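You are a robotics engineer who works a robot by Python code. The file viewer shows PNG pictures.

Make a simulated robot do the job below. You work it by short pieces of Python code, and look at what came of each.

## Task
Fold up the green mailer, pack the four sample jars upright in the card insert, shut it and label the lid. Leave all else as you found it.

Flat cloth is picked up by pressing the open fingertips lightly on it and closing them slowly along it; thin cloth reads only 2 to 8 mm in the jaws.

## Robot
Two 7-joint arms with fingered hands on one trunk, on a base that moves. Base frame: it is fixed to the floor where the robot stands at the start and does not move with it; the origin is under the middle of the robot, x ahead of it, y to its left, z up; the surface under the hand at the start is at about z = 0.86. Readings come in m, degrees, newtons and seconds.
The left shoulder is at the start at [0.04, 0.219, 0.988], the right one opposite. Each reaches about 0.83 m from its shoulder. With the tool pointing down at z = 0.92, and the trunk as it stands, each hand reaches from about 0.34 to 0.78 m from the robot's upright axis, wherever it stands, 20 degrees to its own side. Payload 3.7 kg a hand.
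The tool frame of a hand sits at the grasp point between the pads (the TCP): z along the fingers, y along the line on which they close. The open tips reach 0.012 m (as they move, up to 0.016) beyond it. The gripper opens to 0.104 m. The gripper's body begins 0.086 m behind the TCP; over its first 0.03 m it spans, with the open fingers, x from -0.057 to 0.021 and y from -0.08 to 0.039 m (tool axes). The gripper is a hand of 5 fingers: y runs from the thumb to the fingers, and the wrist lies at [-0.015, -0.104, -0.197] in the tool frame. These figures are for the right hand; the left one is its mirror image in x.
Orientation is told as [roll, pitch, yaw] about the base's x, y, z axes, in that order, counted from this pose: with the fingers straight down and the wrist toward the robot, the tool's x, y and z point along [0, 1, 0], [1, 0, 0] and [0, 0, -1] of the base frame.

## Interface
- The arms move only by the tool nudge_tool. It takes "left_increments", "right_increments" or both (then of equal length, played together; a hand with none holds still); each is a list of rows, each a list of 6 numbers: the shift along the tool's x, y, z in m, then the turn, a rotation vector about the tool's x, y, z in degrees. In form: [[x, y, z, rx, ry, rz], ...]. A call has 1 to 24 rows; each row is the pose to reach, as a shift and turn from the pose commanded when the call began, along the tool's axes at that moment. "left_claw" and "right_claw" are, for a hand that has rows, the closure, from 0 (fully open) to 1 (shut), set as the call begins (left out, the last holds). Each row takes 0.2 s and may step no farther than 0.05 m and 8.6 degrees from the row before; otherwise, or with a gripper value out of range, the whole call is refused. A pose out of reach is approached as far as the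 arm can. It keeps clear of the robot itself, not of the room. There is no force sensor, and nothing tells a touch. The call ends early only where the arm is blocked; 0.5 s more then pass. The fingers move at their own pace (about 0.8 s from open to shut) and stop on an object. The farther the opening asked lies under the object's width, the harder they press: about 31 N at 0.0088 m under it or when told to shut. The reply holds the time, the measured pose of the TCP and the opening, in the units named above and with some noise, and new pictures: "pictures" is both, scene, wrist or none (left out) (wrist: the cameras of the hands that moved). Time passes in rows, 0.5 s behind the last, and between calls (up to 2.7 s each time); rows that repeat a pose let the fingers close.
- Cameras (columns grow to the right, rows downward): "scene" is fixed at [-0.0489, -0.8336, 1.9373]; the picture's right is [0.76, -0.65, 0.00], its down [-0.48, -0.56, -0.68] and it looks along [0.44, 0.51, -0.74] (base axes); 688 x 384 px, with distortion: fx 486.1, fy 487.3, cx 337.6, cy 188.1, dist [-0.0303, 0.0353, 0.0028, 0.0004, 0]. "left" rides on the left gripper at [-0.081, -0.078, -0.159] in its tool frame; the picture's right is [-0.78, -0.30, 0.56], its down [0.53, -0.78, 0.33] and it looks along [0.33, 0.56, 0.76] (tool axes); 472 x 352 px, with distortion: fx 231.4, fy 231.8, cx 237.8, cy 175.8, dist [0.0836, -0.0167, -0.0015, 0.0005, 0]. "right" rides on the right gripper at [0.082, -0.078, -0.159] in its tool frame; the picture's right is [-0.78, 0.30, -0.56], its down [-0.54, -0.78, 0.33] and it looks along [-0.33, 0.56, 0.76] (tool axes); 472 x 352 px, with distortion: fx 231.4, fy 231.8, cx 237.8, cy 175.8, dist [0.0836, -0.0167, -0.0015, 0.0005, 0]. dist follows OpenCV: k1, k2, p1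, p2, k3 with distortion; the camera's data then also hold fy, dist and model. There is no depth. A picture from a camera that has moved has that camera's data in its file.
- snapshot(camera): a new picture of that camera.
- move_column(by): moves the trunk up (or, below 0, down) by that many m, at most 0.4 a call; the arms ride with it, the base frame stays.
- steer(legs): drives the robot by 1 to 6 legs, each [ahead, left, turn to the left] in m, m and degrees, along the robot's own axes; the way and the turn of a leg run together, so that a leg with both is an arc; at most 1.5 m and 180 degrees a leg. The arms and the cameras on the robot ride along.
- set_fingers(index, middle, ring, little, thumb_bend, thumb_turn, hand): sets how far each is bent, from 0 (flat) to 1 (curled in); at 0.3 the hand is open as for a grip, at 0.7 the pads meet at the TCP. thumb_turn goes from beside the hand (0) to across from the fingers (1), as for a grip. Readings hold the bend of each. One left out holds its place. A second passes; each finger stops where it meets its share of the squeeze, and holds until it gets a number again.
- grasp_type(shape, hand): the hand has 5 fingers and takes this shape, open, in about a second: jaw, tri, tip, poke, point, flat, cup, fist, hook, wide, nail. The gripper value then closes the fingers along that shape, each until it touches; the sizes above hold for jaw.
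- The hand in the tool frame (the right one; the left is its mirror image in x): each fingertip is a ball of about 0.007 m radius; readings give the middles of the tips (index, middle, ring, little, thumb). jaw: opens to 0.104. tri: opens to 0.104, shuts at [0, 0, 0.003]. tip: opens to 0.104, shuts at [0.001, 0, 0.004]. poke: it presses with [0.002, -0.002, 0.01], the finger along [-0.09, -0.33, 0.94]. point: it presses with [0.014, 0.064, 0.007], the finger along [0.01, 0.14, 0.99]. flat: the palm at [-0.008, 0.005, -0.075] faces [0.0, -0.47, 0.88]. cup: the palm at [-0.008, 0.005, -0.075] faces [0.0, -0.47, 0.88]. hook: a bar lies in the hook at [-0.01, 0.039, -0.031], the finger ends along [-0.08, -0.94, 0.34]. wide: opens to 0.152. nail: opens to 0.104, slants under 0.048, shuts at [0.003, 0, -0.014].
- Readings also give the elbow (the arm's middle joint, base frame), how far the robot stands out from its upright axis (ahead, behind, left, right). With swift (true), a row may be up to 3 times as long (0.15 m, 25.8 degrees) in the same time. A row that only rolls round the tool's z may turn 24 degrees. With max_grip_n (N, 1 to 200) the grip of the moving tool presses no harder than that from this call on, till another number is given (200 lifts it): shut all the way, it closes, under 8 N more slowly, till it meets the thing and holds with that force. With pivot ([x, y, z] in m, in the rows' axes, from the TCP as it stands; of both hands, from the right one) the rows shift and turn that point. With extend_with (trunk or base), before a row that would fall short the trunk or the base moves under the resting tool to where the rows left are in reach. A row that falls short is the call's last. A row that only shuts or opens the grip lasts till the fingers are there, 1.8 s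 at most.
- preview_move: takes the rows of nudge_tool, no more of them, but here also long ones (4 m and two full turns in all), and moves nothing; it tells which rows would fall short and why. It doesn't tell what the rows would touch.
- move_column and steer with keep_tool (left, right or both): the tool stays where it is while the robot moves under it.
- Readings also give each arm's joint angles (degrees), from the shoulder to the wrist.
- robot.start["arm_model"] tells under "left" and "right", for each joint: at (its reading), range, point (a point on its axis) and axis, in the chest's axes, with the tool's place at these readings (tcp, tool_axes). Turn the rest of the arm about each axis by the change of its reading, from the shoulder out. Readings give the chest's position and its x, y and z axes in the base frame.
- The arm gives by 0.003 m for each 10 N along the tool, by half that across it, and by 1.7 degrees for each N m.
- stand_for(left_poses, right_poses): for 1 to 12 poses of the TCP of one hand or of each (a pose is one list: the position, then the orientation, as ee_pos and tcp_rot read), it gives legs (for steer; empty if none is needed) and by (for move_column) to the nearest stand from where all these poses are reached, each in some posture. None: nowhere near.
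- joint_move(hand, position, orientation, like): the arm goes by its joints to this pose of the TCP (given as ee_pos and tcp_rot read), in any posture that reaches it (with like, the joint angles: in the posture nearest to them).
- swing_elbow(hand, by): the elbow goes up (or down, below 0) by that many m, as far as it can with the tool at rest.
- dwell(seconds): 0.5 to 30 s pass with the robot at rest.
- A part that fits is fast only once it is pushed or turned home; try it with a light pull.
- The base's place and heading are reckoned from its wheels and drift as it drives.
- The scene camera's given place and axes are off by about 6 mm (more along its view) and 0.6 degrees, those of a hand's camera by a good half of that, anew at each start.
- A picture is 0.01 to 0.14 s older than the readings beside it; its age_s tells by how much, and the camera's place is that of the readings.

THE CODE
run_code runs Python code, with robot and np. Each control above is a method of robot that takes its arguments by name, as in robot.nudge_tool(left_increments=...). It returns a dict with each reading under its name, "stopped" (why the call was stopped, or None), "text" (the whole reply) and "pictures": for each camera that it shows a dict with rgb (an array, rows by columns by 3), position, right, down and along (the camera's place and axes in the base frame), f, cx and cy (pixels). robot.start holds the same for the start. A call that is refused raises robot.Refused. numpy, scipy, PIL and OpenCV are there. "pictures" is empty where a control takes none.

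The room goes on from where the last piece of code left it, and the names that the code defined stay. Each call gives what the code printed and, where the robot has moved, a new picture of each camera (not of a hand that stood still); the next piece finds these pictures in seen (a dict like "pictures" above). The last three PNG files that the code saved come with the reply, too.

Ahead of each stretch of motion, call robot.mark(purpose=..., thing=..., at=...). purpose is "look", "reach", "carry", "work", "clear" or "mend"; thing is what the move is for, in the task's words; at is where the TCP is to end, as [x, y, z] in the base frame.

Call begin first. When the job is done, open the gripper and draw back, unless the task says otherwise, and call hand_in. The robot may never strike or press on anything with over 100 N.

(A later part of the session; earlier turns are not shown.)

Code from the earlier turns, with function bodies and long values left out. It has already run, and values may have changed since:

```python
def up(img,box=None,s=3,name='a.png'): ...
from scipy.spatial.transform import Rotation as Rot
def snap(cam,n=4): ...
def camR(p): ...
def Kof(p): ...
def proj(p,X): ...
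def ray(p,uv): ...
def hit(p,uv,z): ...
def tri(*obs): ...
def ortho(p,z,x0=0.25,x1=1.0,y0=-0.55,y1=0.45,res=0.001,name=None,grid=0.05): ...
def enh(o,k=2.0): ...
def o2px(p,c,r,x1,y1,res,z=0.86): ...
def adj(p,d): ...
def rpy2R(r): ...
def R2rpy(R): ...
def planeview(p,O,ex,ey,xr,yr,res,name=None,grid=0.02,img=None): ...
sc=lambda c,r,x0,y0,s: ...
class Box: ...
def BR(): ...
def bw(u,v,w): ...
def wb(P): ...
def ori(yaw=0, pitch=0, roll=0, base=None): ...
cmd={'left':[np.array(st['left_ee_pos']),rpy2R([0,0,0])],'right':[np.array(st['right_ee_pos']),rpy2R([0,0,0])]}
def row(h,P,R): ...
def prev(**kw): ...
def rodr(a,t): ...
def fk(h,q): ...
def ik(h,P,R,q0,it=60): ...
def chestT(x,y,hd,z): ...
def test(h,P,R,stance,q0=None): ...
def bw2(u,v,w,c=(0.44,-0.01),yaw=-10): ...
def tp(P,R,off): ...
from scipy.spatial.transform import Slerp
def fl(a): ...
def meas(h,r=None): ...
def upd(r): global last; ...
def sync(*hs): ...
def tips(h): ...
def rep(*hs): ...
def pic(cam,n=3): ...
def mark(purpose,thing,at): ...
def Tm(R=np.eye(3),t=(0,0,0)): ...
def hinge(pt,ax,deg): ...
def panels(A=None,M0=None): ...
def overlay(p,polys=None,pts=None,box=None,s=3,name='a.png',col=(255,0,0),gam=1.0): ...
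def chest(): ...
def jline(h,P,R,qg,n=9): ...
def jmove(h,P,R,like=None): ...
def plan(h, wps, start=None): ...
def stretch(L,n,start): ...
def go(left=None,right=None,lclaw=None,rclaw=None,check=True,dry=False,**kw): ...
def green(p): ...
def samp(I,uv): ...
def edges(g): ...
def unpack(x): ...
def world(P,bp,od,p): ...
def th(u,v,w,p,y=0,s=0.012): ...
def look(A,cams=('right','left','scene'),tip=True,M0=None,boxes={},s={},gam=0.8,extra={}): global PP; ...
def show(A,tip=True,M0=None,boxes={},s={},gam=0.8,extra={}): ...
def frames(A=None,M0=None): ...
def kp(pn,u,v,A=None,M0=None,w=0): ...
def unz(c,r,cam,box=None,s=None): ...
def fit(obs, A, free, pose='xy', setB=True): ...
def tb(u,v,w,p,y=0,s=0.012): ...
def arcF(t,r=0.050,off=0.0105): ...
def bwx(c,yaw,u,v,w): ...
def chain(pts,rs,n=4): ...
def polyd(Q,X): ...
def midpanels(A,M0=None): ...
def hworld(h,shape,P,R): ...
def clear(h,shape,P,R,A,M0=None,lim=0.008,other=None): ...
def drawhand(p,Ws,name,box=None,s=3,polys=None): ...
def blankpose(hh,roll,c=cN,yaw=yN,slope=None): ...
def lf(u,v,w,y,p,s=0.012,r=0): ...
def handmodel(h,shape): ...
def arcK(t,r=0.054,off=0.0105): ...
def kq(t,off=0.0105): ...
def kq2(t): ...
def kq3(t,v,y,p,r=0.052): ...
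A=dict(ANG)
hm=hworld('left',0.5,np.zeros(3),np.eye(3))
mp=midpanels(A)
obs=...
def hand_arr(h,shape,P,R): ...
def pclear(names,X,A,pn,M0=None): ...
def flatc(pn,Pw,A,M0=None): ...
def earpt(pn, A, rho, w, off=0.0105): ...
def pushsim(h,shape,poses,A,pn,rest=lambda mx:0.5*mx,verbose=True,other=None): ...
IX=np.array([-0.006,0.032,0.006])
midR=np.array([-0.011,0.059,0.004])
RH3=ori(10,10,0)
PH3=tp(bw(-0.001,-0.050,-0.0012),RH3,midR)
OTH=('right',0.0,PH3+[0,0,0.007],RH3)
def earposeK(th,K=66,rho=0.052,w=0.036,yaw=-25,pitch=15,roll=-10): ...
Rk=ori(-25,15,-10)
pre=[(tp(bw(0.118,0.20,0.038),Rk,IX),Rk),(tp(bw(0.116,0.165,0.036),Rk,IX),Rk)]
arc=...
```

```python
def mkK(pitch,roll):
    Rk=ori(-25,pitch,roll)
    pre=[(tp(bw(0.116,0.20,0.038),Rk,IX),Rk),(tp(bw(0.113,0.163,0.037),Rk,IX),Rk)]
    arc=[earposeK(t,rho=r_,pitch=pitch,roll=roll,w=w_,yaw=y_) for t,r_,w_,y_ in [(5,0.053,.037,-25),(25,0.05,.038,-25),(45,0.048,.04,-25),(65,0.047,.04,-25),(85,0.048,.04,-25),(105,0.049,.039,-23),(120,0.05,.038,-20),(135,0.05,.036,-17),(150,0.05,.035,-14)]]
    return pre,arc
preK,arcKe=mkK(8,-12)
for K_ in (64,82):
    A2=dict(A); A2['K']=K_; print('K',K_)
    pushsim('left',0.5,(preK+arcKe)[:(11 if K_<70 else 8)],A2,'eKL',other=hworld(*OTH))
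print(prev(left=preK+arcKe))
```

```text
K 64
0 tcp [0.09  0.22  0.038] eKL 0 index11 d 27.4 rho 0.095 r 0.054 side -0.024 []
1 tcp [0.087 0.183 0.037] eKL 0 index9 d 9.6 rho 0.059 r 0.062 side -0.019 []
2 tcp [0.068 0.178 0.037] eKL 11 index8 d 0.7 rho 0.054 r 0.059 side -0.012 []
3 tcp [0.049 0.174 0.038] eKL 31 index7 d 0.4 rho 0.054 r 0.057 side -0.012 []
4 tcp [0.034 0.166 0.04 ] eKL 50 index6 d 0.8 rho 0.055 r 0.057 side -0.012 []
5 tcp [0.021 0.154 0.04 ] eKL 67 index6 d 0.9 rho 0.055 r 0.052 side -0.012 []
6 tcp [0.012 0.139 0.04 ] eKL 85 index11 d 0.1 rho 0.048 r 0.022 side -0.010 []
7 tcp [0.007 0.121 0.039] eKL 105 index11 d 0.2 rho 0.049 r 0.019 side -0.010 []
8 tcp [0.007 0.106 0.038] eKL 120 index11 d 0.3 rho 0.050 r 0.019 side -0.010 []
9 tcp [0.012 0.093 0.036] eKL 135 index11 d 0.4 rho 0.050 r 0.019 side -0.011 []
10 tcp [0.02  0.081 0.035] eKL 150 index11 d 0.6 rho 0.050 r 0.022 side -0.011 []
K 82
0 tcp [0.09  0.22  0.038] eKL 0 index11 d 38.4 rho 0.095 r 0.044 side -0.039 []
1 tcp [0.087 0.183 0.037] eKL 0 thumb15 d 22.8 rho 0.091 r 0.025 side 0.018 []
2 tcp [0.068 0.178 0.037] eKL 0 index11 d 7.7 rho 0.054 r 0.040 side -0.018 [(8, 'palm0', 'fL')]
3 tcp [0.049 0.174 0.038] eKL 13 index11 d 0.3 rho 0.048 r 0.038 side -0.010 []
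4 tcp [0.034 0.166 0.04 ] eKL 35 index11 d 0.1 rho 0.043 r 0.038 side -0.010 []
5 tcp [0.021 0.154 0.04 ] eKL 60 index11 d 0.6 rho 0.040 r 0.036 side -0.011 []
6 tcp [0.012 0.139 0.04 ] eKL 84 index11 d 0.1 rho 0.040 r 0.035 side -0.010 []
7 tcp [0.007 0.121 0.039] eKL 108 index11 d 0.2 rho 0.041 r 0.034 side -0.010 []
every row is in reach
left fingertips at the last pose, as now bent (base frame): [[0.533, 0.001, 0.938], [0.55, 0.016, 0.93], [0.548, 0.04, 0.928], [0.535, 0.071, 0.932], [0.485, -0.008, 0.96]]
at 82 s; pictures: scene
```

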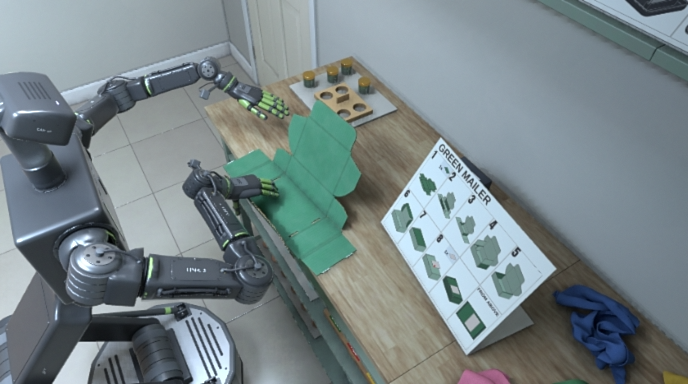

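```python
mark('reach','mailer back-left ear',preK[1][0])
r=robot.grasp_type(shape='jaw',hand='left'); upd(r)
P0,R0c=cmd['right']
upv=np.array([0,0,1.0]); bu=BR()[:,0]; bv=BR()[:,1]
rw=[(P0+0.016*upv-0.002*bu,R0c,2),(PH3+0.017*upv-0.003*bu,RH3,4),(PH3+0.008*upv,RH3,1),(PH3,RH3,1)]
lw=[(preK[0][0],preK[0][1],6),(preK[1][0],preK[1][1],2)]
r=go(left=lw,right=rw,lclaw=0.5)
rep(); look(A)
```

```text
left tcp [0.522  0.1326 0.9003] box [0.0886 0.1825 0.0392] err mm [ 1.9 -0.6  2.1] deg [ 0.  -0.2  0.1] gap 0.0511 bend [0.5, 0.5, 0.5, 0.5, 0.51, 1.0] q [ 63  44 -60  96  60 -56  32]
right tcp [ 0.3592 -0.0908  0.8613] box [-0.06   -0.0506  0.0002] err mm [ 0.8 -1.2  7.7] deg [ 0.2 -1.9 -0.4] gap 0.0979 bend [0.3, 0.3, 0.3, 0.3, 0.34, 0.97] q [ 60  47 -75 127  26 -73  65]
left tcp [0.522  0.1326 0.9003] box [0.0886 0.1825 0.0392] err mm [ 1.9 -0.6  2.1] deg [ 0.  -0.2  0.1] gap 0.0511 bend [0.5, 0.5, 0.5, 0.5, 0.51, 1.0] q [ 63  44 -60  96  60 -56  32]
right tcp [ 0.3592 -0.0908  0.8613] box [-0.06   -0.0506  0.0002] err mm [ 0.8 -1.2  7.7] deg [ 0.2 -1.9 -0.4] gap 0.0979 bend [0.3, 0.3, 0.3, 0.3, 0.34, 0.97] q [ 60  47 -75 127  26 -73  65]
at 88 s; pictures: scene, right, left, a.png, b.png, c.png
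```

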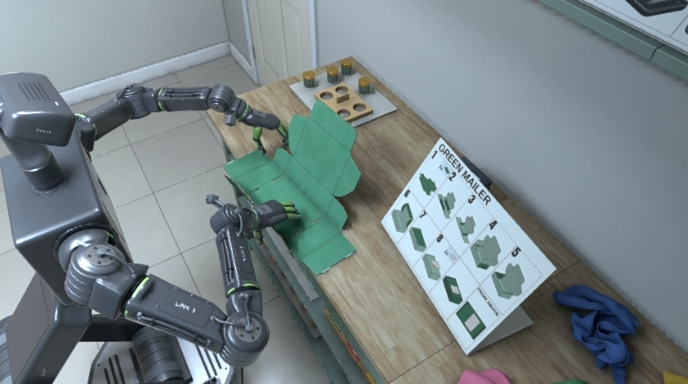

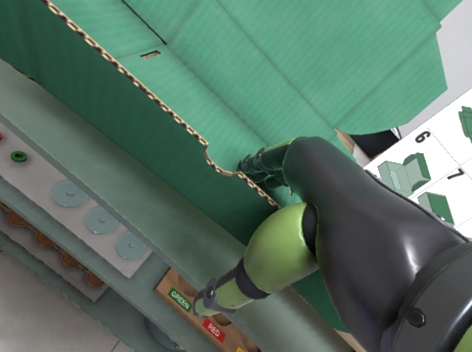

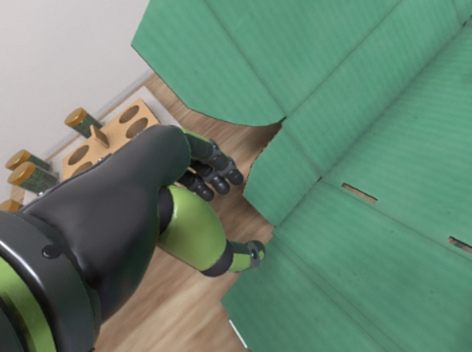

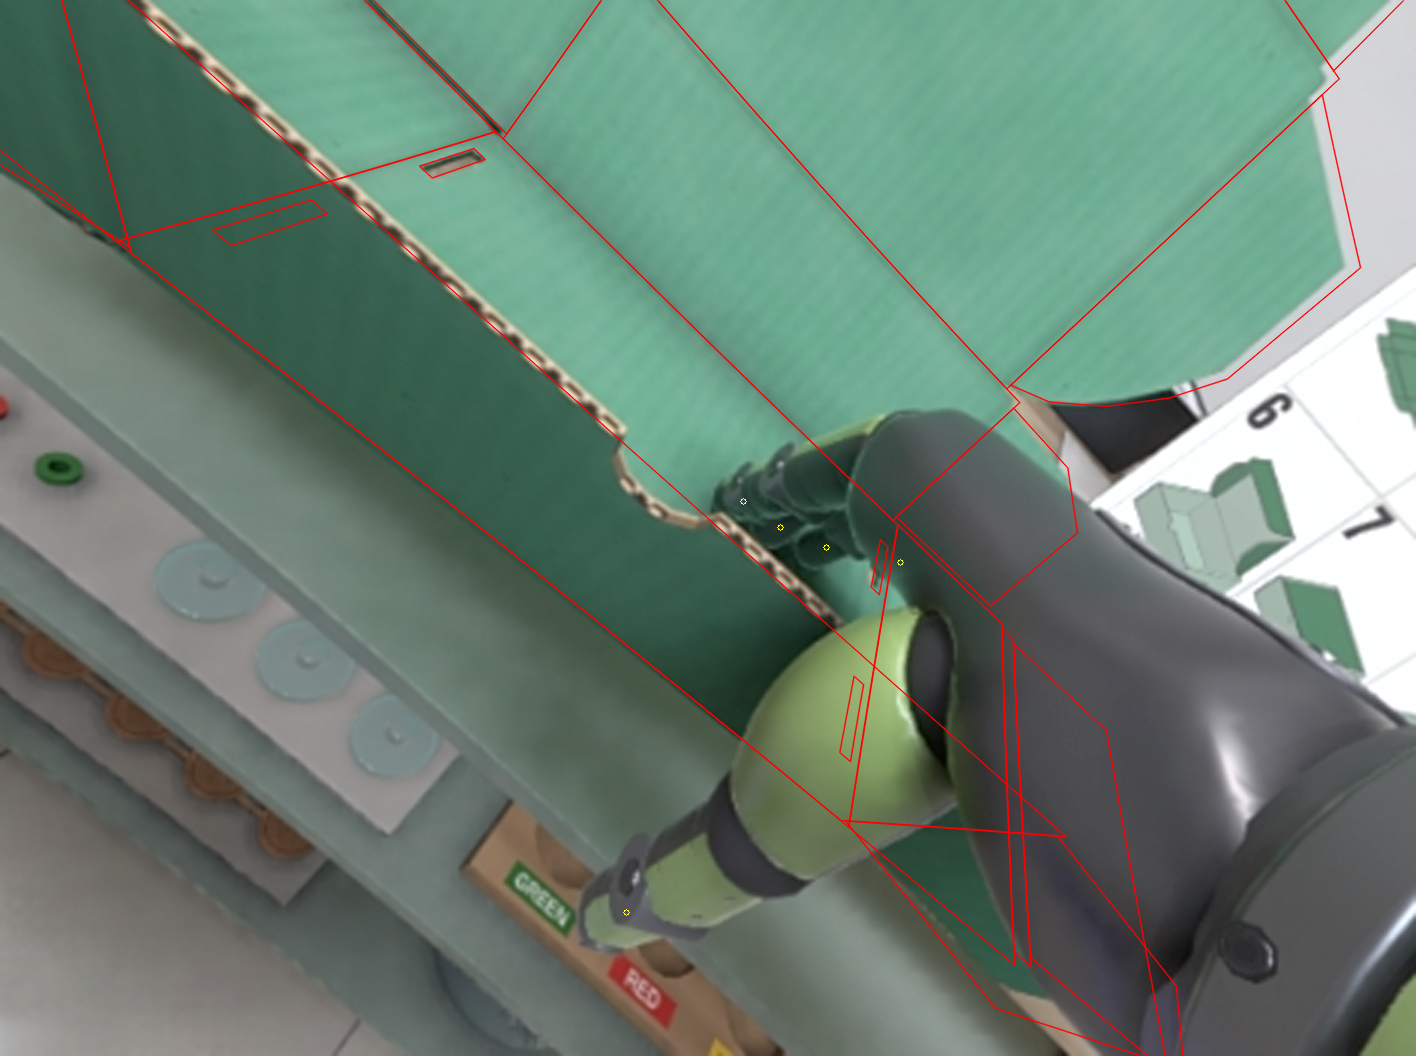

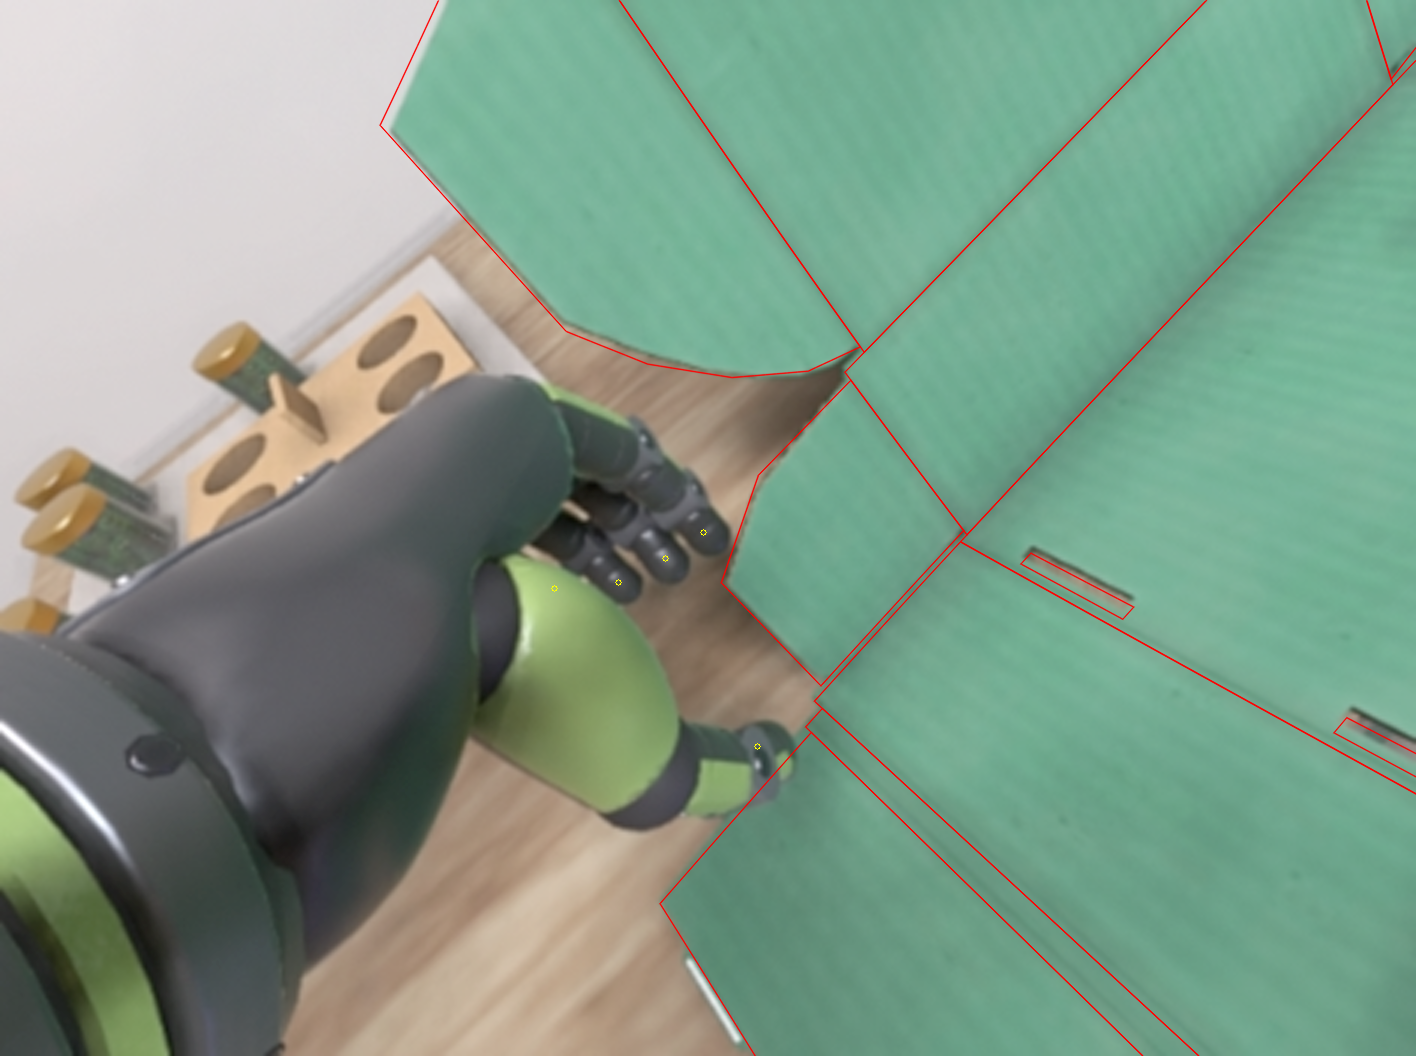

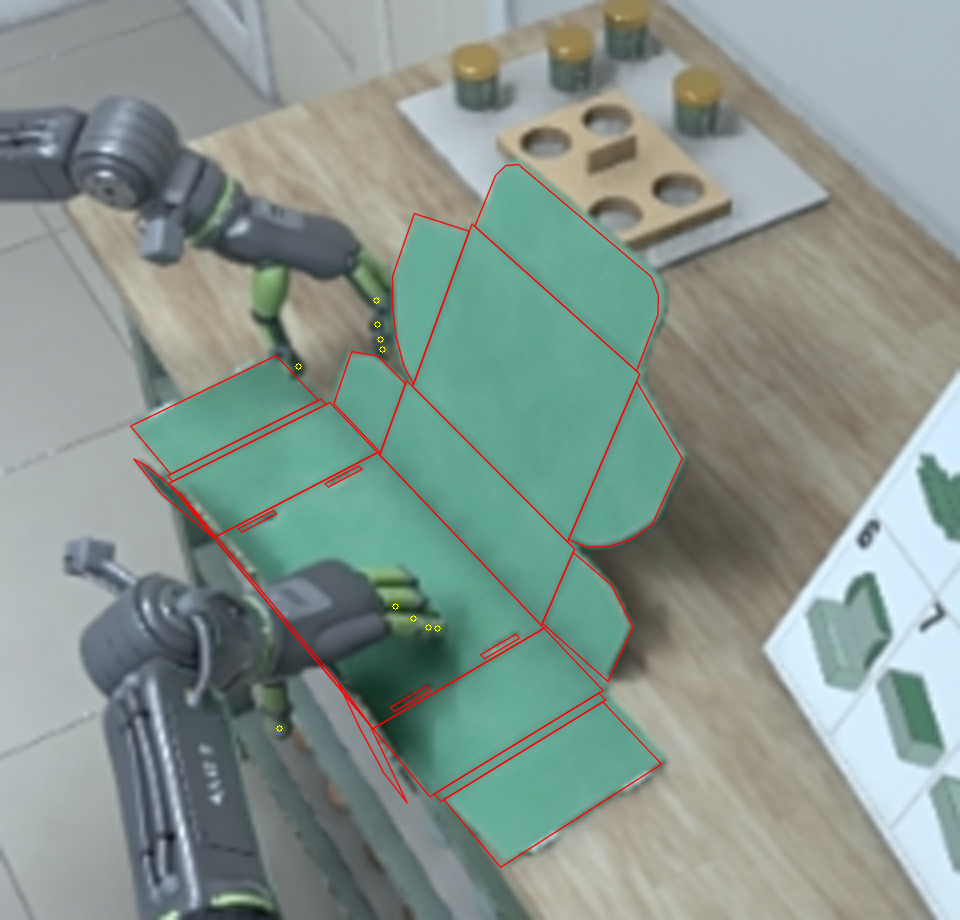

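```python
mark('work','mailer back-left ear',arcKe[-1][0])
r=go(left=[(P_,R_,2 if i<4 else 1) for i,(P_,R_) in enumerate(arcKe)])
A.update(eKL=150,K=60)
rep(); look(A)
```

```text
left tcp [0.4476 0.0348 0.8969] box [0.0204 0.0803 0.0358] err mm [ 0.3 -1.   0.7] deg [-0.2 -0.1 -0.1] gap 0.0518 bend [0.5, 0.5, 0.5, 0.5, 0.5, 1.0] q [ 62  31 -64 110  35 -75  65]
left tcp [0.4476 0.0348 0.8969] box [0.0204 0.0803 0.0358] err mm [ 0.3 -1.   0.7] deg [-0.2 -0.1 -0.1] gap 0.0518 bend [0.5, 0.5, 0.5, 0.5, 0.5, 1.0] q [ 62  31 -64 110  35 -75  65]
right tcp [ 0.3593 -0.0909  0.8613] box [-0.0599 -0.0507  0.0002] err mm [ 0.9 -1.3  7.7] deg [ 0.2 -2.  -0.4] gap 0.0979 bend [0.3, 0.3, 0.3, 0.3, 0.34, 0.97] q [ 60  47 -75 128  26 -73  65]
at 93 s; pictures: scene, left, a.png, b.png, c.png
```

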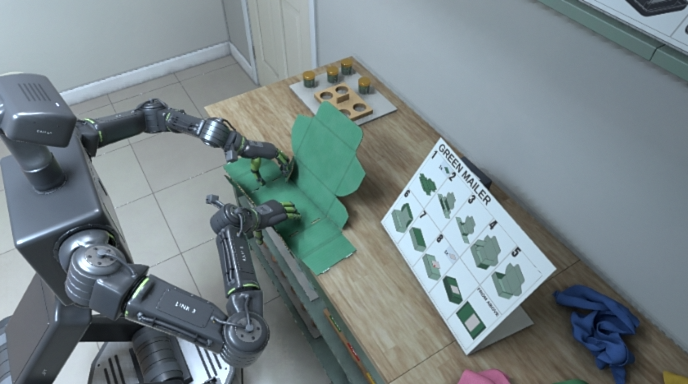

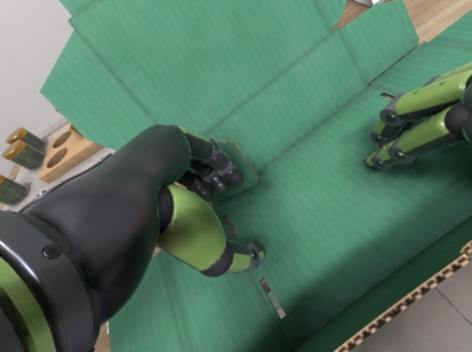

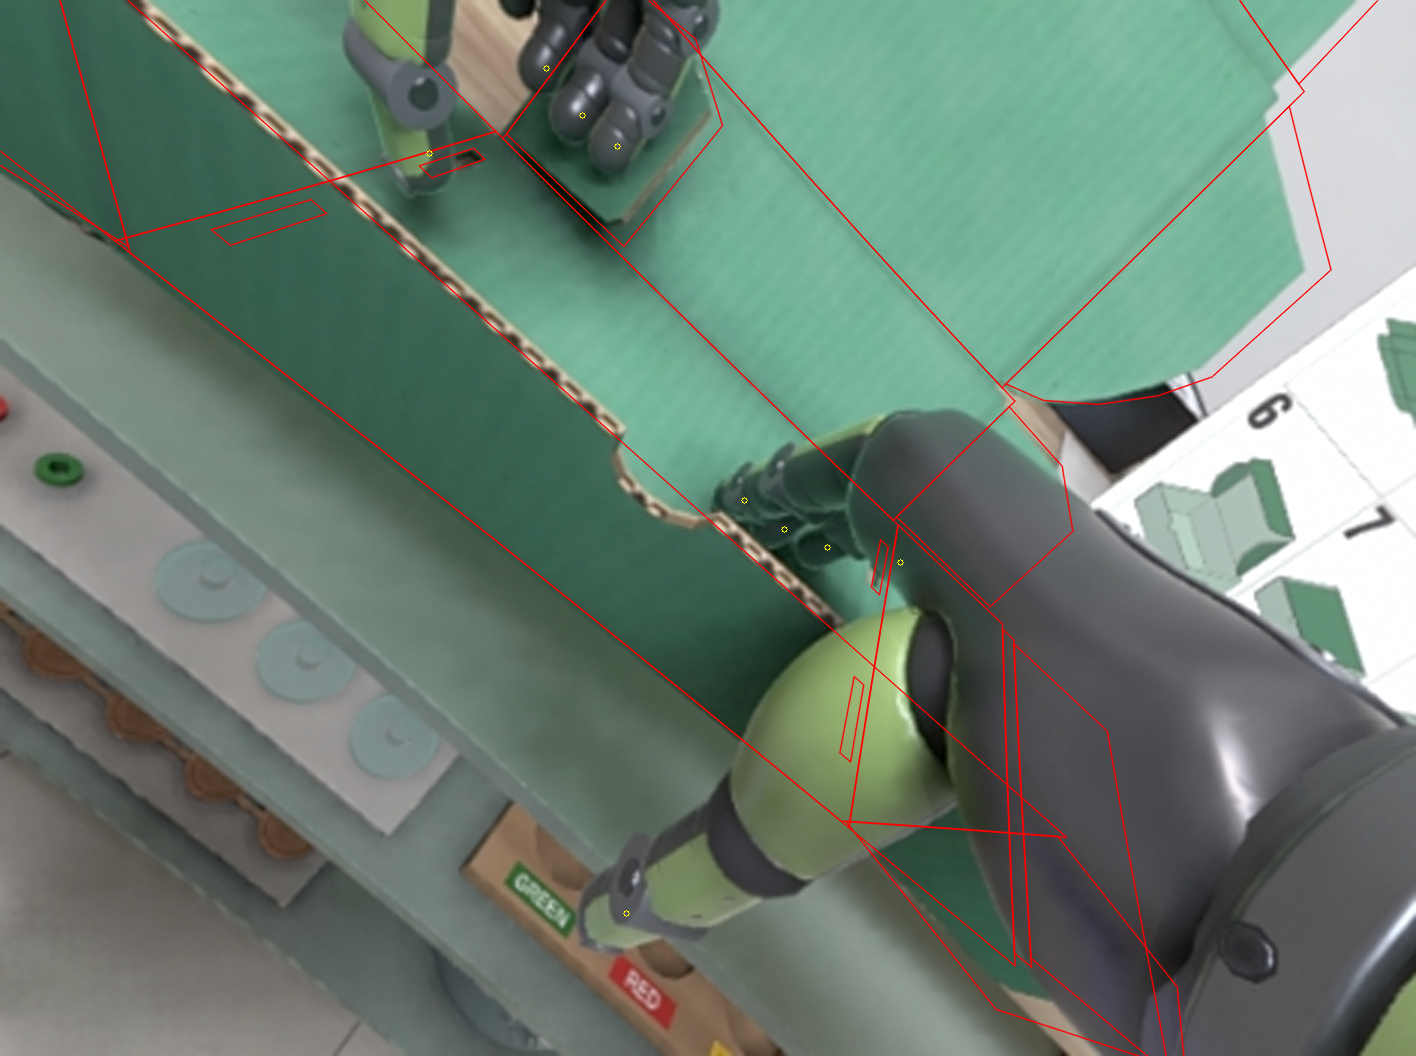

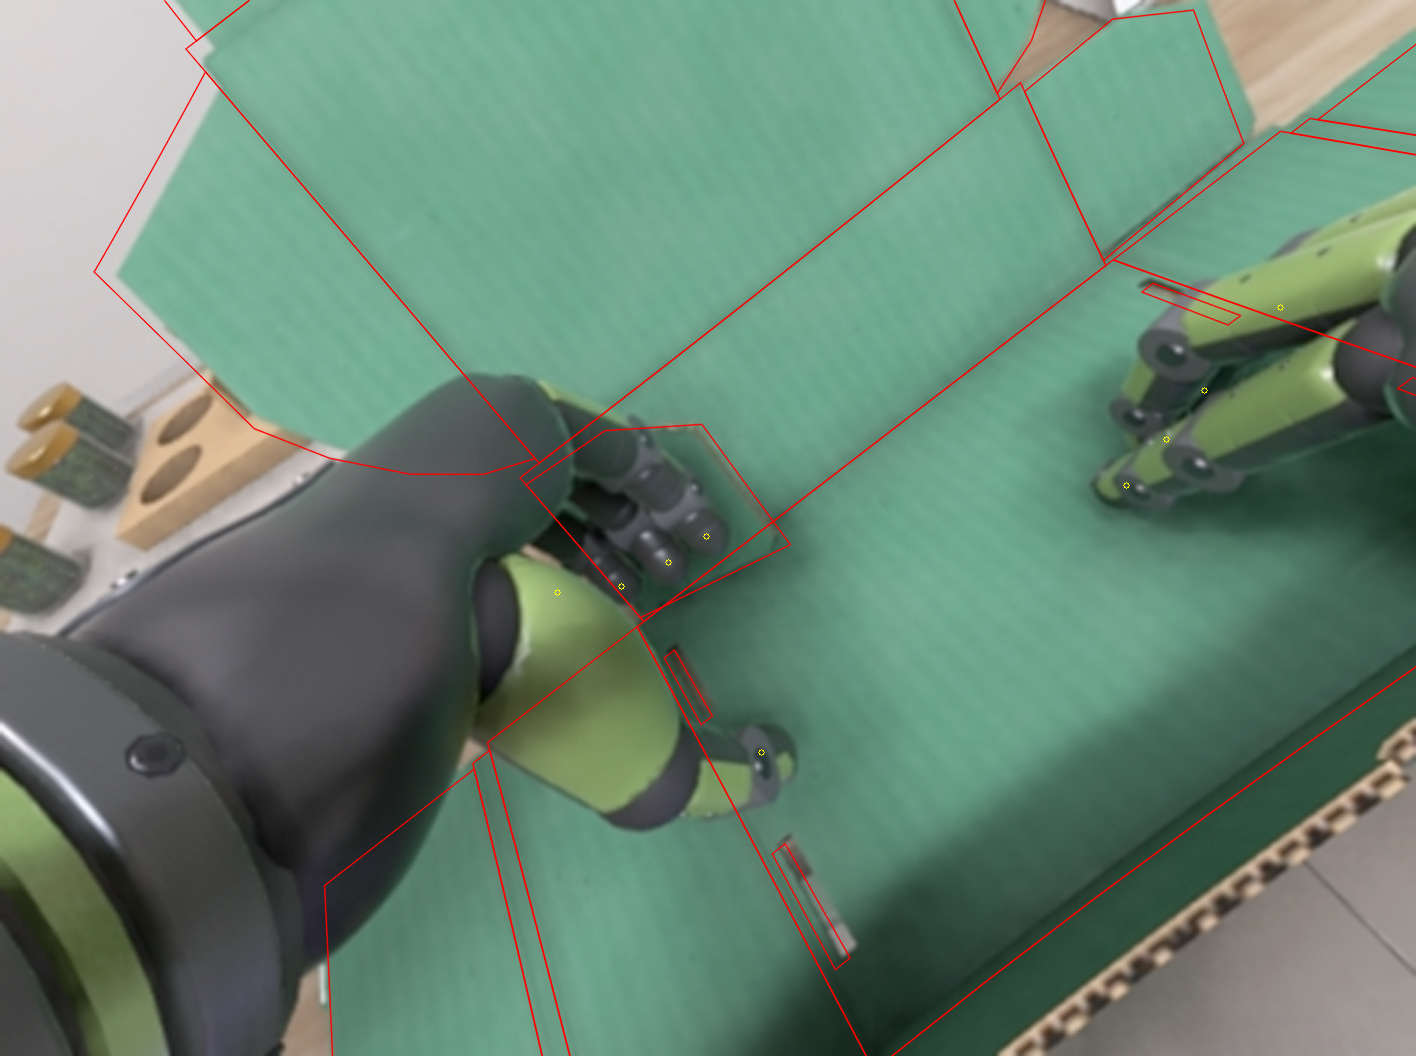

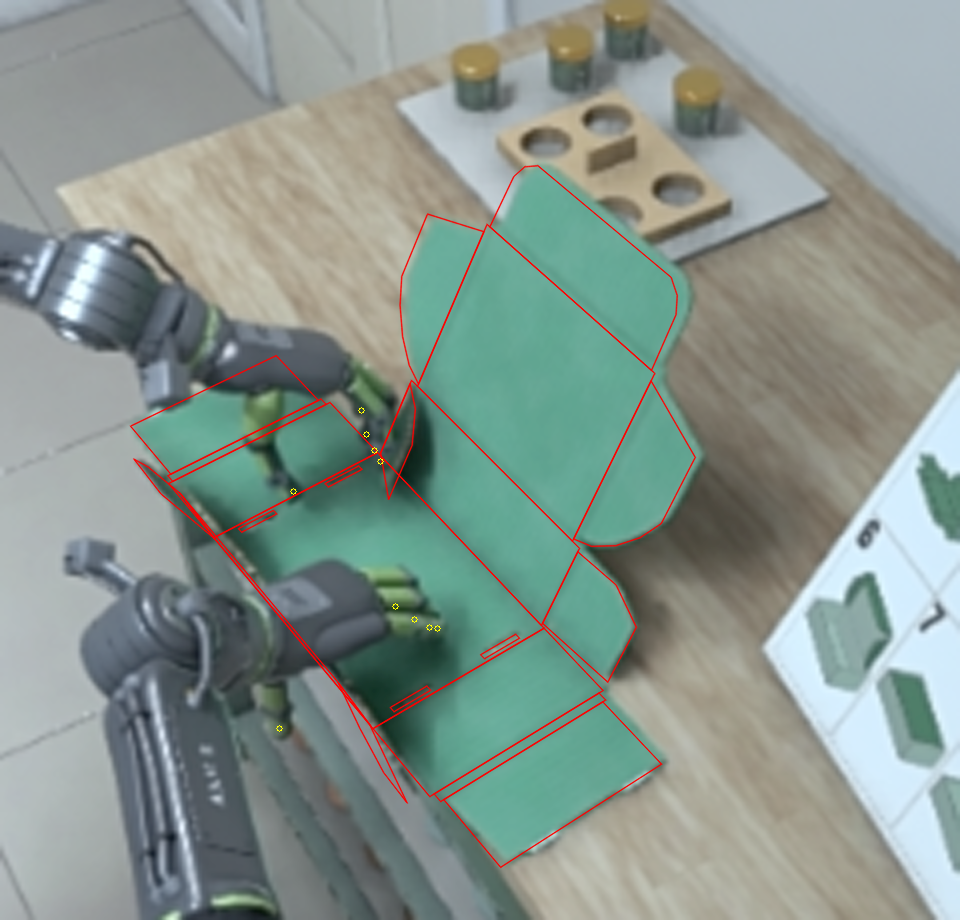

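```python
A_,M_=fit([('right','eKL',0.0735,0.1715,(622,222)),('right','eKL',0.1218,0.1715,(710,114)),('left','fL',0.252,0.156,(117,275)),('right','fR',0.252,-0.156,(1304,269))],A,['K','eKL','lid'],pose=None)
MI=np.array([0.011,0.032,0.006]); RI=np.array([0.028,0.032,0.003])
def earposeF(th,fing,rho,w,yaw=-75,pitch=3,roll=10,F=78):
    A2=dict(A); A2.update(F=F,eFL=th); R=ori(yaw,pitch,roll)
    return tp(bw(*earpt('eFL',A2,rho,w)),R,fing),R
Rf=ori(-75,3,10); print(np.round(BR().T@Rf,2))
out=[earposeK(128,rho=0.052,pitch=8,roll=-10,yaw=-22,w=0.037),earposeK(100,rho=0.056,pitch=8,roll=-7,yaw=-32,w=0.039),
     (tp(bw(0.012,0.15,0.04),ori(-45,6,-2),IX),ori(-45,6,-2)),(tp(bw(-0.03,0.19,0.038),ori(-60,5,4),IX),ori(-60,5,4)),
     (tp(bw(-0.085,0.195,0.036),ori(-70,4,8),RI),ori(-70,4,8)),(tp(bw(-0.125,0.185,0.034),Rf,RI),Rf),(tp(bw(-0.122,0.155,0.032),Rf,RI),Rf)]
arcFe=[earposeF(*a_) for a_ in [(-10,RI,0.05,0.032),(10,RI,0.05,0.032),(30,RI,0.051,0.032),(48,RI,0.054,0.033),(64,MI,0.05,0.032),(80,MI,0.056,0.032),(97,IX,0.046,0.03),(115,IX,0.049,0.029),(132,IX,0.05,0.028),(146,IX,0.05,0.027),(156,IX,0.05,0.027)]]
OT=hworld('right',0.0,*meas('right'))
A2=dict(A); A2.update(K=63,eKL=72)
for F_ in (73.5,88):
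    A2['F']=F_; print('F',F_)
    pushsim('left',0.5,(out[2:]+arcFe)[:(99 if F_<80 else 12)],A2,'eFL',other=OT)
print(prev(left=out+arcFe))
```

```text
d [ 0.  0.  0.  0.  0. -0.] {'K': 55.0, 'eKL': 144.6, 'lid': 2.8} res [2.  4.4 0.7 1.5]
[[ 0.95  0.26  0.18]
 [ 0.26 -0.96 -0.  ]
 [ 0.17  0.05 -0.98]]
F 73.5
0 tcp [-0.007  0.177  0.042] eFL -8 thumb15 d 58.6 rho 0.088 r 0.021 side 0.062 []
1 tcp [-0.041  0.221  0.042] eFL -8 index11 d 55.8 rho 0.077 r 0.025 side 0.062 []
2 tcp [-0.122  0.215  0.033] eFL -8 middle8 d 5.3 rho 0.081 r 0.052 side -0.004 []
3 tcp [-0.16   0.208  0.03 ] eFL -8 little11 d 16.6 rho 0.087 r 0.060 side -0.014 []
4 tcp [-0.157  0.178  0.028] eFL -8 little10 d 5.5 rho 0.055 r 0.062 side -0.015 []
5 tcp [-0.133  0.176  0.028] eFL 16 little8 d 0.1 rho 0.046 r 0.066 side -0.010 []
6 tcp [-0.115  0.179  0.028] eFL 33 little8 d 0.3 rho 0.053 r 0.061 side -0.011 []
7 tcp [-0.097  0.178  0.028] eFL 49 little7 d 0.8 rho 0.060 r 0.059 side -0.011 []
8 tcp [-0.08   0.172  0.029] eFL 63 ring4 d 0.5 rho 0.053 r 0.060 side -0.012 []
9 tcp [-0.057  0.164  0.034] eFL 80 index4 d 0.0 rho 0.035 r 0.060 side -0.012 []
10 tcp [-0.044  0.153  0.034] eFL 97 index4 d 0.0 rho 0.044 r 0.056 side -0.012 []
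11 tcp [-0.034  0.142  0.035] eFL 107 index4 d 0.1 rho 0.054 r 0.054 side -0.012 [(6, 'little11', 'eKL'), (10, 'ring11', 'eKL')]
12 tcp [-0.031  0.126  0.034] eFL 122 index4 d 0.9 rho 0.059 r 0.052 side -0.013 []
13 tcp [-0.036  0.111  0.033] eFL 135 index4 d 0.3 rho 0.061 r 0.053 side -0.012 []
14 tcp [-0.043  0.101  0.032] eFL 146 index4 d 0.1 rho 0.062 r 0.054 side -0.012 []
15 tcp [-0.05   0.096  0.032] eFL 155 index8 d 0.7 rho 0.056 r 0.034 side -0.012 []
F 88
0 tcp [-0.007  0.177  0.042] eFL -8 thumb12 d 50.9 rho 0.093 r 0.050 side 0.054 []
1 tcp [-0.041  0.221  0.042] eFL -8 index8 d 47.8 rho 0.075 r 0.052 side 0.055 []
2 tcp [-0.122  0.215  0.033] eFL -8 ring7 d 10.6 rho 0.086 r 0.057 side -0.001 []
3 tcp [-0.16   0.208  0.03 ] eFL -8 little10 d 25.4 rho 0.087 r 0.057 side -0.028 []
4 tcp [-0.157  0.178  0.028] eFL -8 little11 d 18.9 rho 0.059 r 0.050 side -0.029 []
5 tcp [-0.133  0.176  0.028] eFL -2 little11 d 0.7 rho 0.051 r 0.049 side -0.011 []
6 tcp [-0.115  0.179  0.028] eFL 17 little9 d 0.3 rho 0.051 r 0.059 side -0.011 []
7 tcp [-0.097  0.178  0.028] eFL 36 little9 d 0.4 rho 0.054 r 0.058 side -0.011 []
8 tcp [-0.08   0.172  0.029] eFL 52 little9 d 0.7 rho 0.059 r 0.058 side -0.011 []
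9 tcp [-0.057  0.164  0.034] eFL 73 middle4 d 0.3 rho 0.038 r 0.068 side -0.012 []
10 tcp [-0.044  0.153  0.034] eFL 101 index4 d 0.1 rho 0.028 r 0.065 side -0.012 []
11 tcp [-0.034  0.142  0.035] eFL 114 index4 d 0.4 rho 0.038 r 0.066 side -0.012 [(6, 'little11', 'eKL'), (10, 'ring11', 'eKL')]
every row is in reach
left fingertips at the last pose, as now bent (base frame): [[0.38, 0.019, 0.892], [0.397, 0.022, 0.895], [0.411, 0.026, 0.902], [0.425, 0.026, 0.916], [0.372, 0.086, 0.89]]
at 95 s; pictures: scene
```

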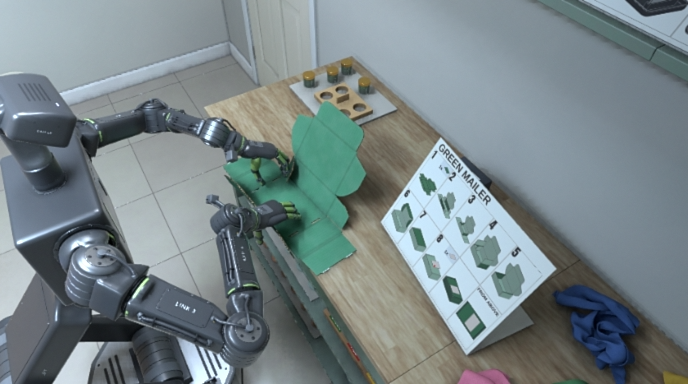

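```python
Rf=ori(-75,16,10)
out=[earposeK(128,rho=0.052,pitch=8,roll=-10,yaw=-22,w=0.037),earposeK(100,rho=0.056,pitch=9,roll=-7,yaw=-32,w=0.039),
     (tp(bw(0.010,0.152,0.042),ori(-45,11,-2),IX),ori(-45,11,-2)),(tp(bw(-0.04,0.19,0.042),ori(-60,13,4),IX),ori(-60,13,4)),
     (tp(bw(-0.085,0.203,0.044),ori(-70,15,8),RI),ori(-70,15,8)),(tp(bw(-0.125,0.185,0.042),Rf,RI),Rf),(tp(bw(-0.127,0.153,0.04),Rf,RI),Rf)]
arcFe=[earposeF(*a_,pitch=16) for a_ in [(-15,RI,0.045,0.038),(5,RI,0.044,0.038),(27,RI,0.045,0.038),(48,RI,0.05,0.04),(64,MI,0.046,0.04),(80,MI,0.054,0.04),(97,IX,0.044,0.037),(115,IX,0.047,0.036),(132,IX,0.048,0.035),(146,IX,0.049,0.034),(157,IX,0.05,0.033)]]
for F_ in (73.5,88):
    A2['F']=F_; print('F',F_)
    pushsim('left',0.5,(out[2:]+arcFe)[:(99 if F_<80 else 12)],A2,'eFL',other=OT)
A3=dict(A2); A3.update(F=73.5,eKL=145,K=60)
print(prev(left=out+arcFe))
```

```text
F 73.5
0 tcp [-0.009  0.179  0.042] eFL -8 thumb15 d 57.1 rho 0.090 r 0.018 side 0.060 []
1 tcp [-0.051  0.221  0.041] eFL -8 index11 d 47.8 rho 0.078 r 0.031 side 0.054 []
2 tcp [-0.122  0.222  0.035] eFL -8 middle9 d 15.7 rho 0.091 r 0.055 side -0.002 []
3 tcp [-0.16   0.207  0.031] eFL -8 little11 d 22.1 rho 0.090 r 0.068 side -0.012 []
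4 tcp [-0.162  0.175  0.029] eFL -8 little11 d 11.6 rho 0.059 r 0.066 side -0.019 []
5 tcp [-0.137  0.167  0.027] eFL 10 little10 d 0.6 rho 0.046 r 0.063 side -0.011 []
6 tcp [-0.121  0.171  0.027] eFL 25 little10 d 0.3 rho 0.052 r 0.058 side -0.011 []
7 tcp [-0.103  0.171  0.027] eFL 41 little9 d 0.8 rho 0.059 r 0.058 side -0.011 []
8 tcp [-0.084  0.168  0.029] eFL 55 ring6 d 0.7 rho 0.053 r 0.059 side -0.012 []
9 tcp [-0.062  0.162  0.035] eFL 70 middle6 d 0.8 rho 0.050 r 0.057 side -0.012 []
10 tcp [-0.047  0.152  0.035] eFL 88 index5 d 0.6 rho 0.042 r 0.060 side -0.012 []
11 tcp [-0.037  0.142  0.035] eFL 99 index5 d 0.4 rho 0.050 r 0.057 side -0.012 []
12 tcp [-0.035  0.127  0.034] eFL 115 index8 d 0.1 rho 0.051 r 0.039 side -0.011 []
13 tcp [-0.039  0.113  0.033] eFL 131 index8 d 0.4 rho 0.052 r 0.039 side -0.011 [(12, 'thumb15', 'oL')]
14 tcp [-0.046  0.103  0.032] eFL 144 index11 d 0.1 rho 0.051 r 0.024 side -0.010 [(11, 'thumb15', 'oL')]
15 tcp [-0.052  0.095  0.031] eFL 155 index11 d 0.4 rho 0.052 r 0.025 side -0.011 [(10, 'thumb15', 'oL')]
F 88
0 tcp [-0.009  0.179  0.042] eFL -8 thumb11 d 49.8 rho 0.097 r 0.054 side 0.051 []
1 tcp [-0.051  0.221  0.041] eFL -8 index9 d 38.4 rho 0.079 r 0.052 side 0.045 []
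2 tcp [-0.122  0.222  0.035] eFL -8 middle9 d 20.3 rho 0.093 r 0.050 side -0.015 []
3 tcp [-0.16   0.207  0.031] eFL -8 little11 d 29.1 rho 0.092 r 0.059 side -0.028 []
4 tcp [-0.162  0.175  0.029] eFL -8 little11 d 24.5 rho 0.061 r 0.057 side -0.035 []
5 tcp [-0.137  0.167  0.027] eFL -8 little11 d 0.6 rho 0.050 r 0.055 side -0.011 []
6 tcp [-0.121  0.171  0.027] eFL 10 little11 d 0.9 rho 0.051 r 0.054 side -0.011 []
7 tcp [-0.103  0.171  0.027] eFL 28 little11 d 0.1 rho 0.053 r 0.053 side -0.010 []
8 tcp [-0.084  0.168  0.029] eFL 46 little11 d 0.2 rho 0.059 r 0.055 side -0.010 []
9 tcp [-0.062  0.162  0.035] eFL 64 ring9 d 0.6 rho 0.055 r 0.055 side -0.011 []
10 tcp [-0.047  0.152  0.035] eFL 86 index6 d 0.3 rho 0.027 r 0.063 side -0.012 []
11 tcp [-0.037  0.142  0.035] eFL 103 index6 d 0.5 rho 0.034 r 0.063 side -0.012 []
every row is in reach
left fingertips at the last pose, as now bent (base frame): [[0.378, 0.019, 0.898], [0.394, 0.023, 0.901], [0.409, 0.028, 0.907], [0.422, 0.032, 0.922], [0.371, 0.084, 0.881]]
at 98 s; pictures: scene
```

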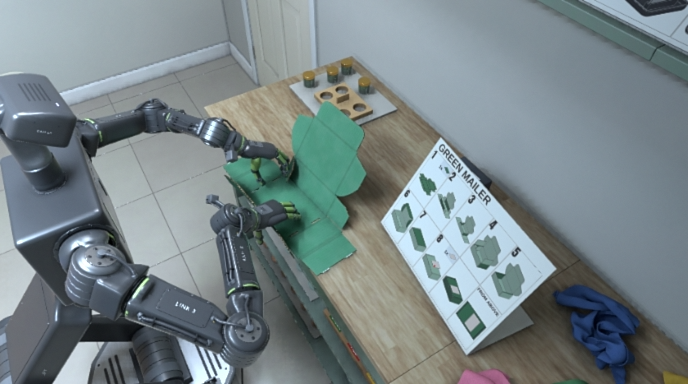

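```python
mark('reach','mailer front-left ear',out[-1][0])
r=go(left=[(P_,R_,n_) for (P_,R_),n_ in zip(out,[1,2,2,2,2,2,1])])
A.update(K=63,eKL=72,lid=0)
rep('left'); look(A)
```

```text
left tcp [0.2712 0.1383 0.8907] box [-0.162   0.1726  0.0296] err mm [-0.1 -2.3  0.3] deg [ 0.  -0.1 -0. ] gap 0.0517 bend [0.5, 0.5, 0.5, 0.5, 0.5, 1.0] q [ 49  70 -64 143  58 -40   5]
left tcp [0.2712 0.1383 0.8907] box [-0.162   0.1726  0.0296] err mm [-0.1 -2.3  0.3] deg [ 0.  -0.1 -0. ] gap 0.0517 bend [0.5, 0.5, 0.5, 0.5, 0.5, 1.0] q [ 49  70 -64 143  58 -40   5]
at 103 s; pictures: scene, left, a.png, b.png, c.png
```

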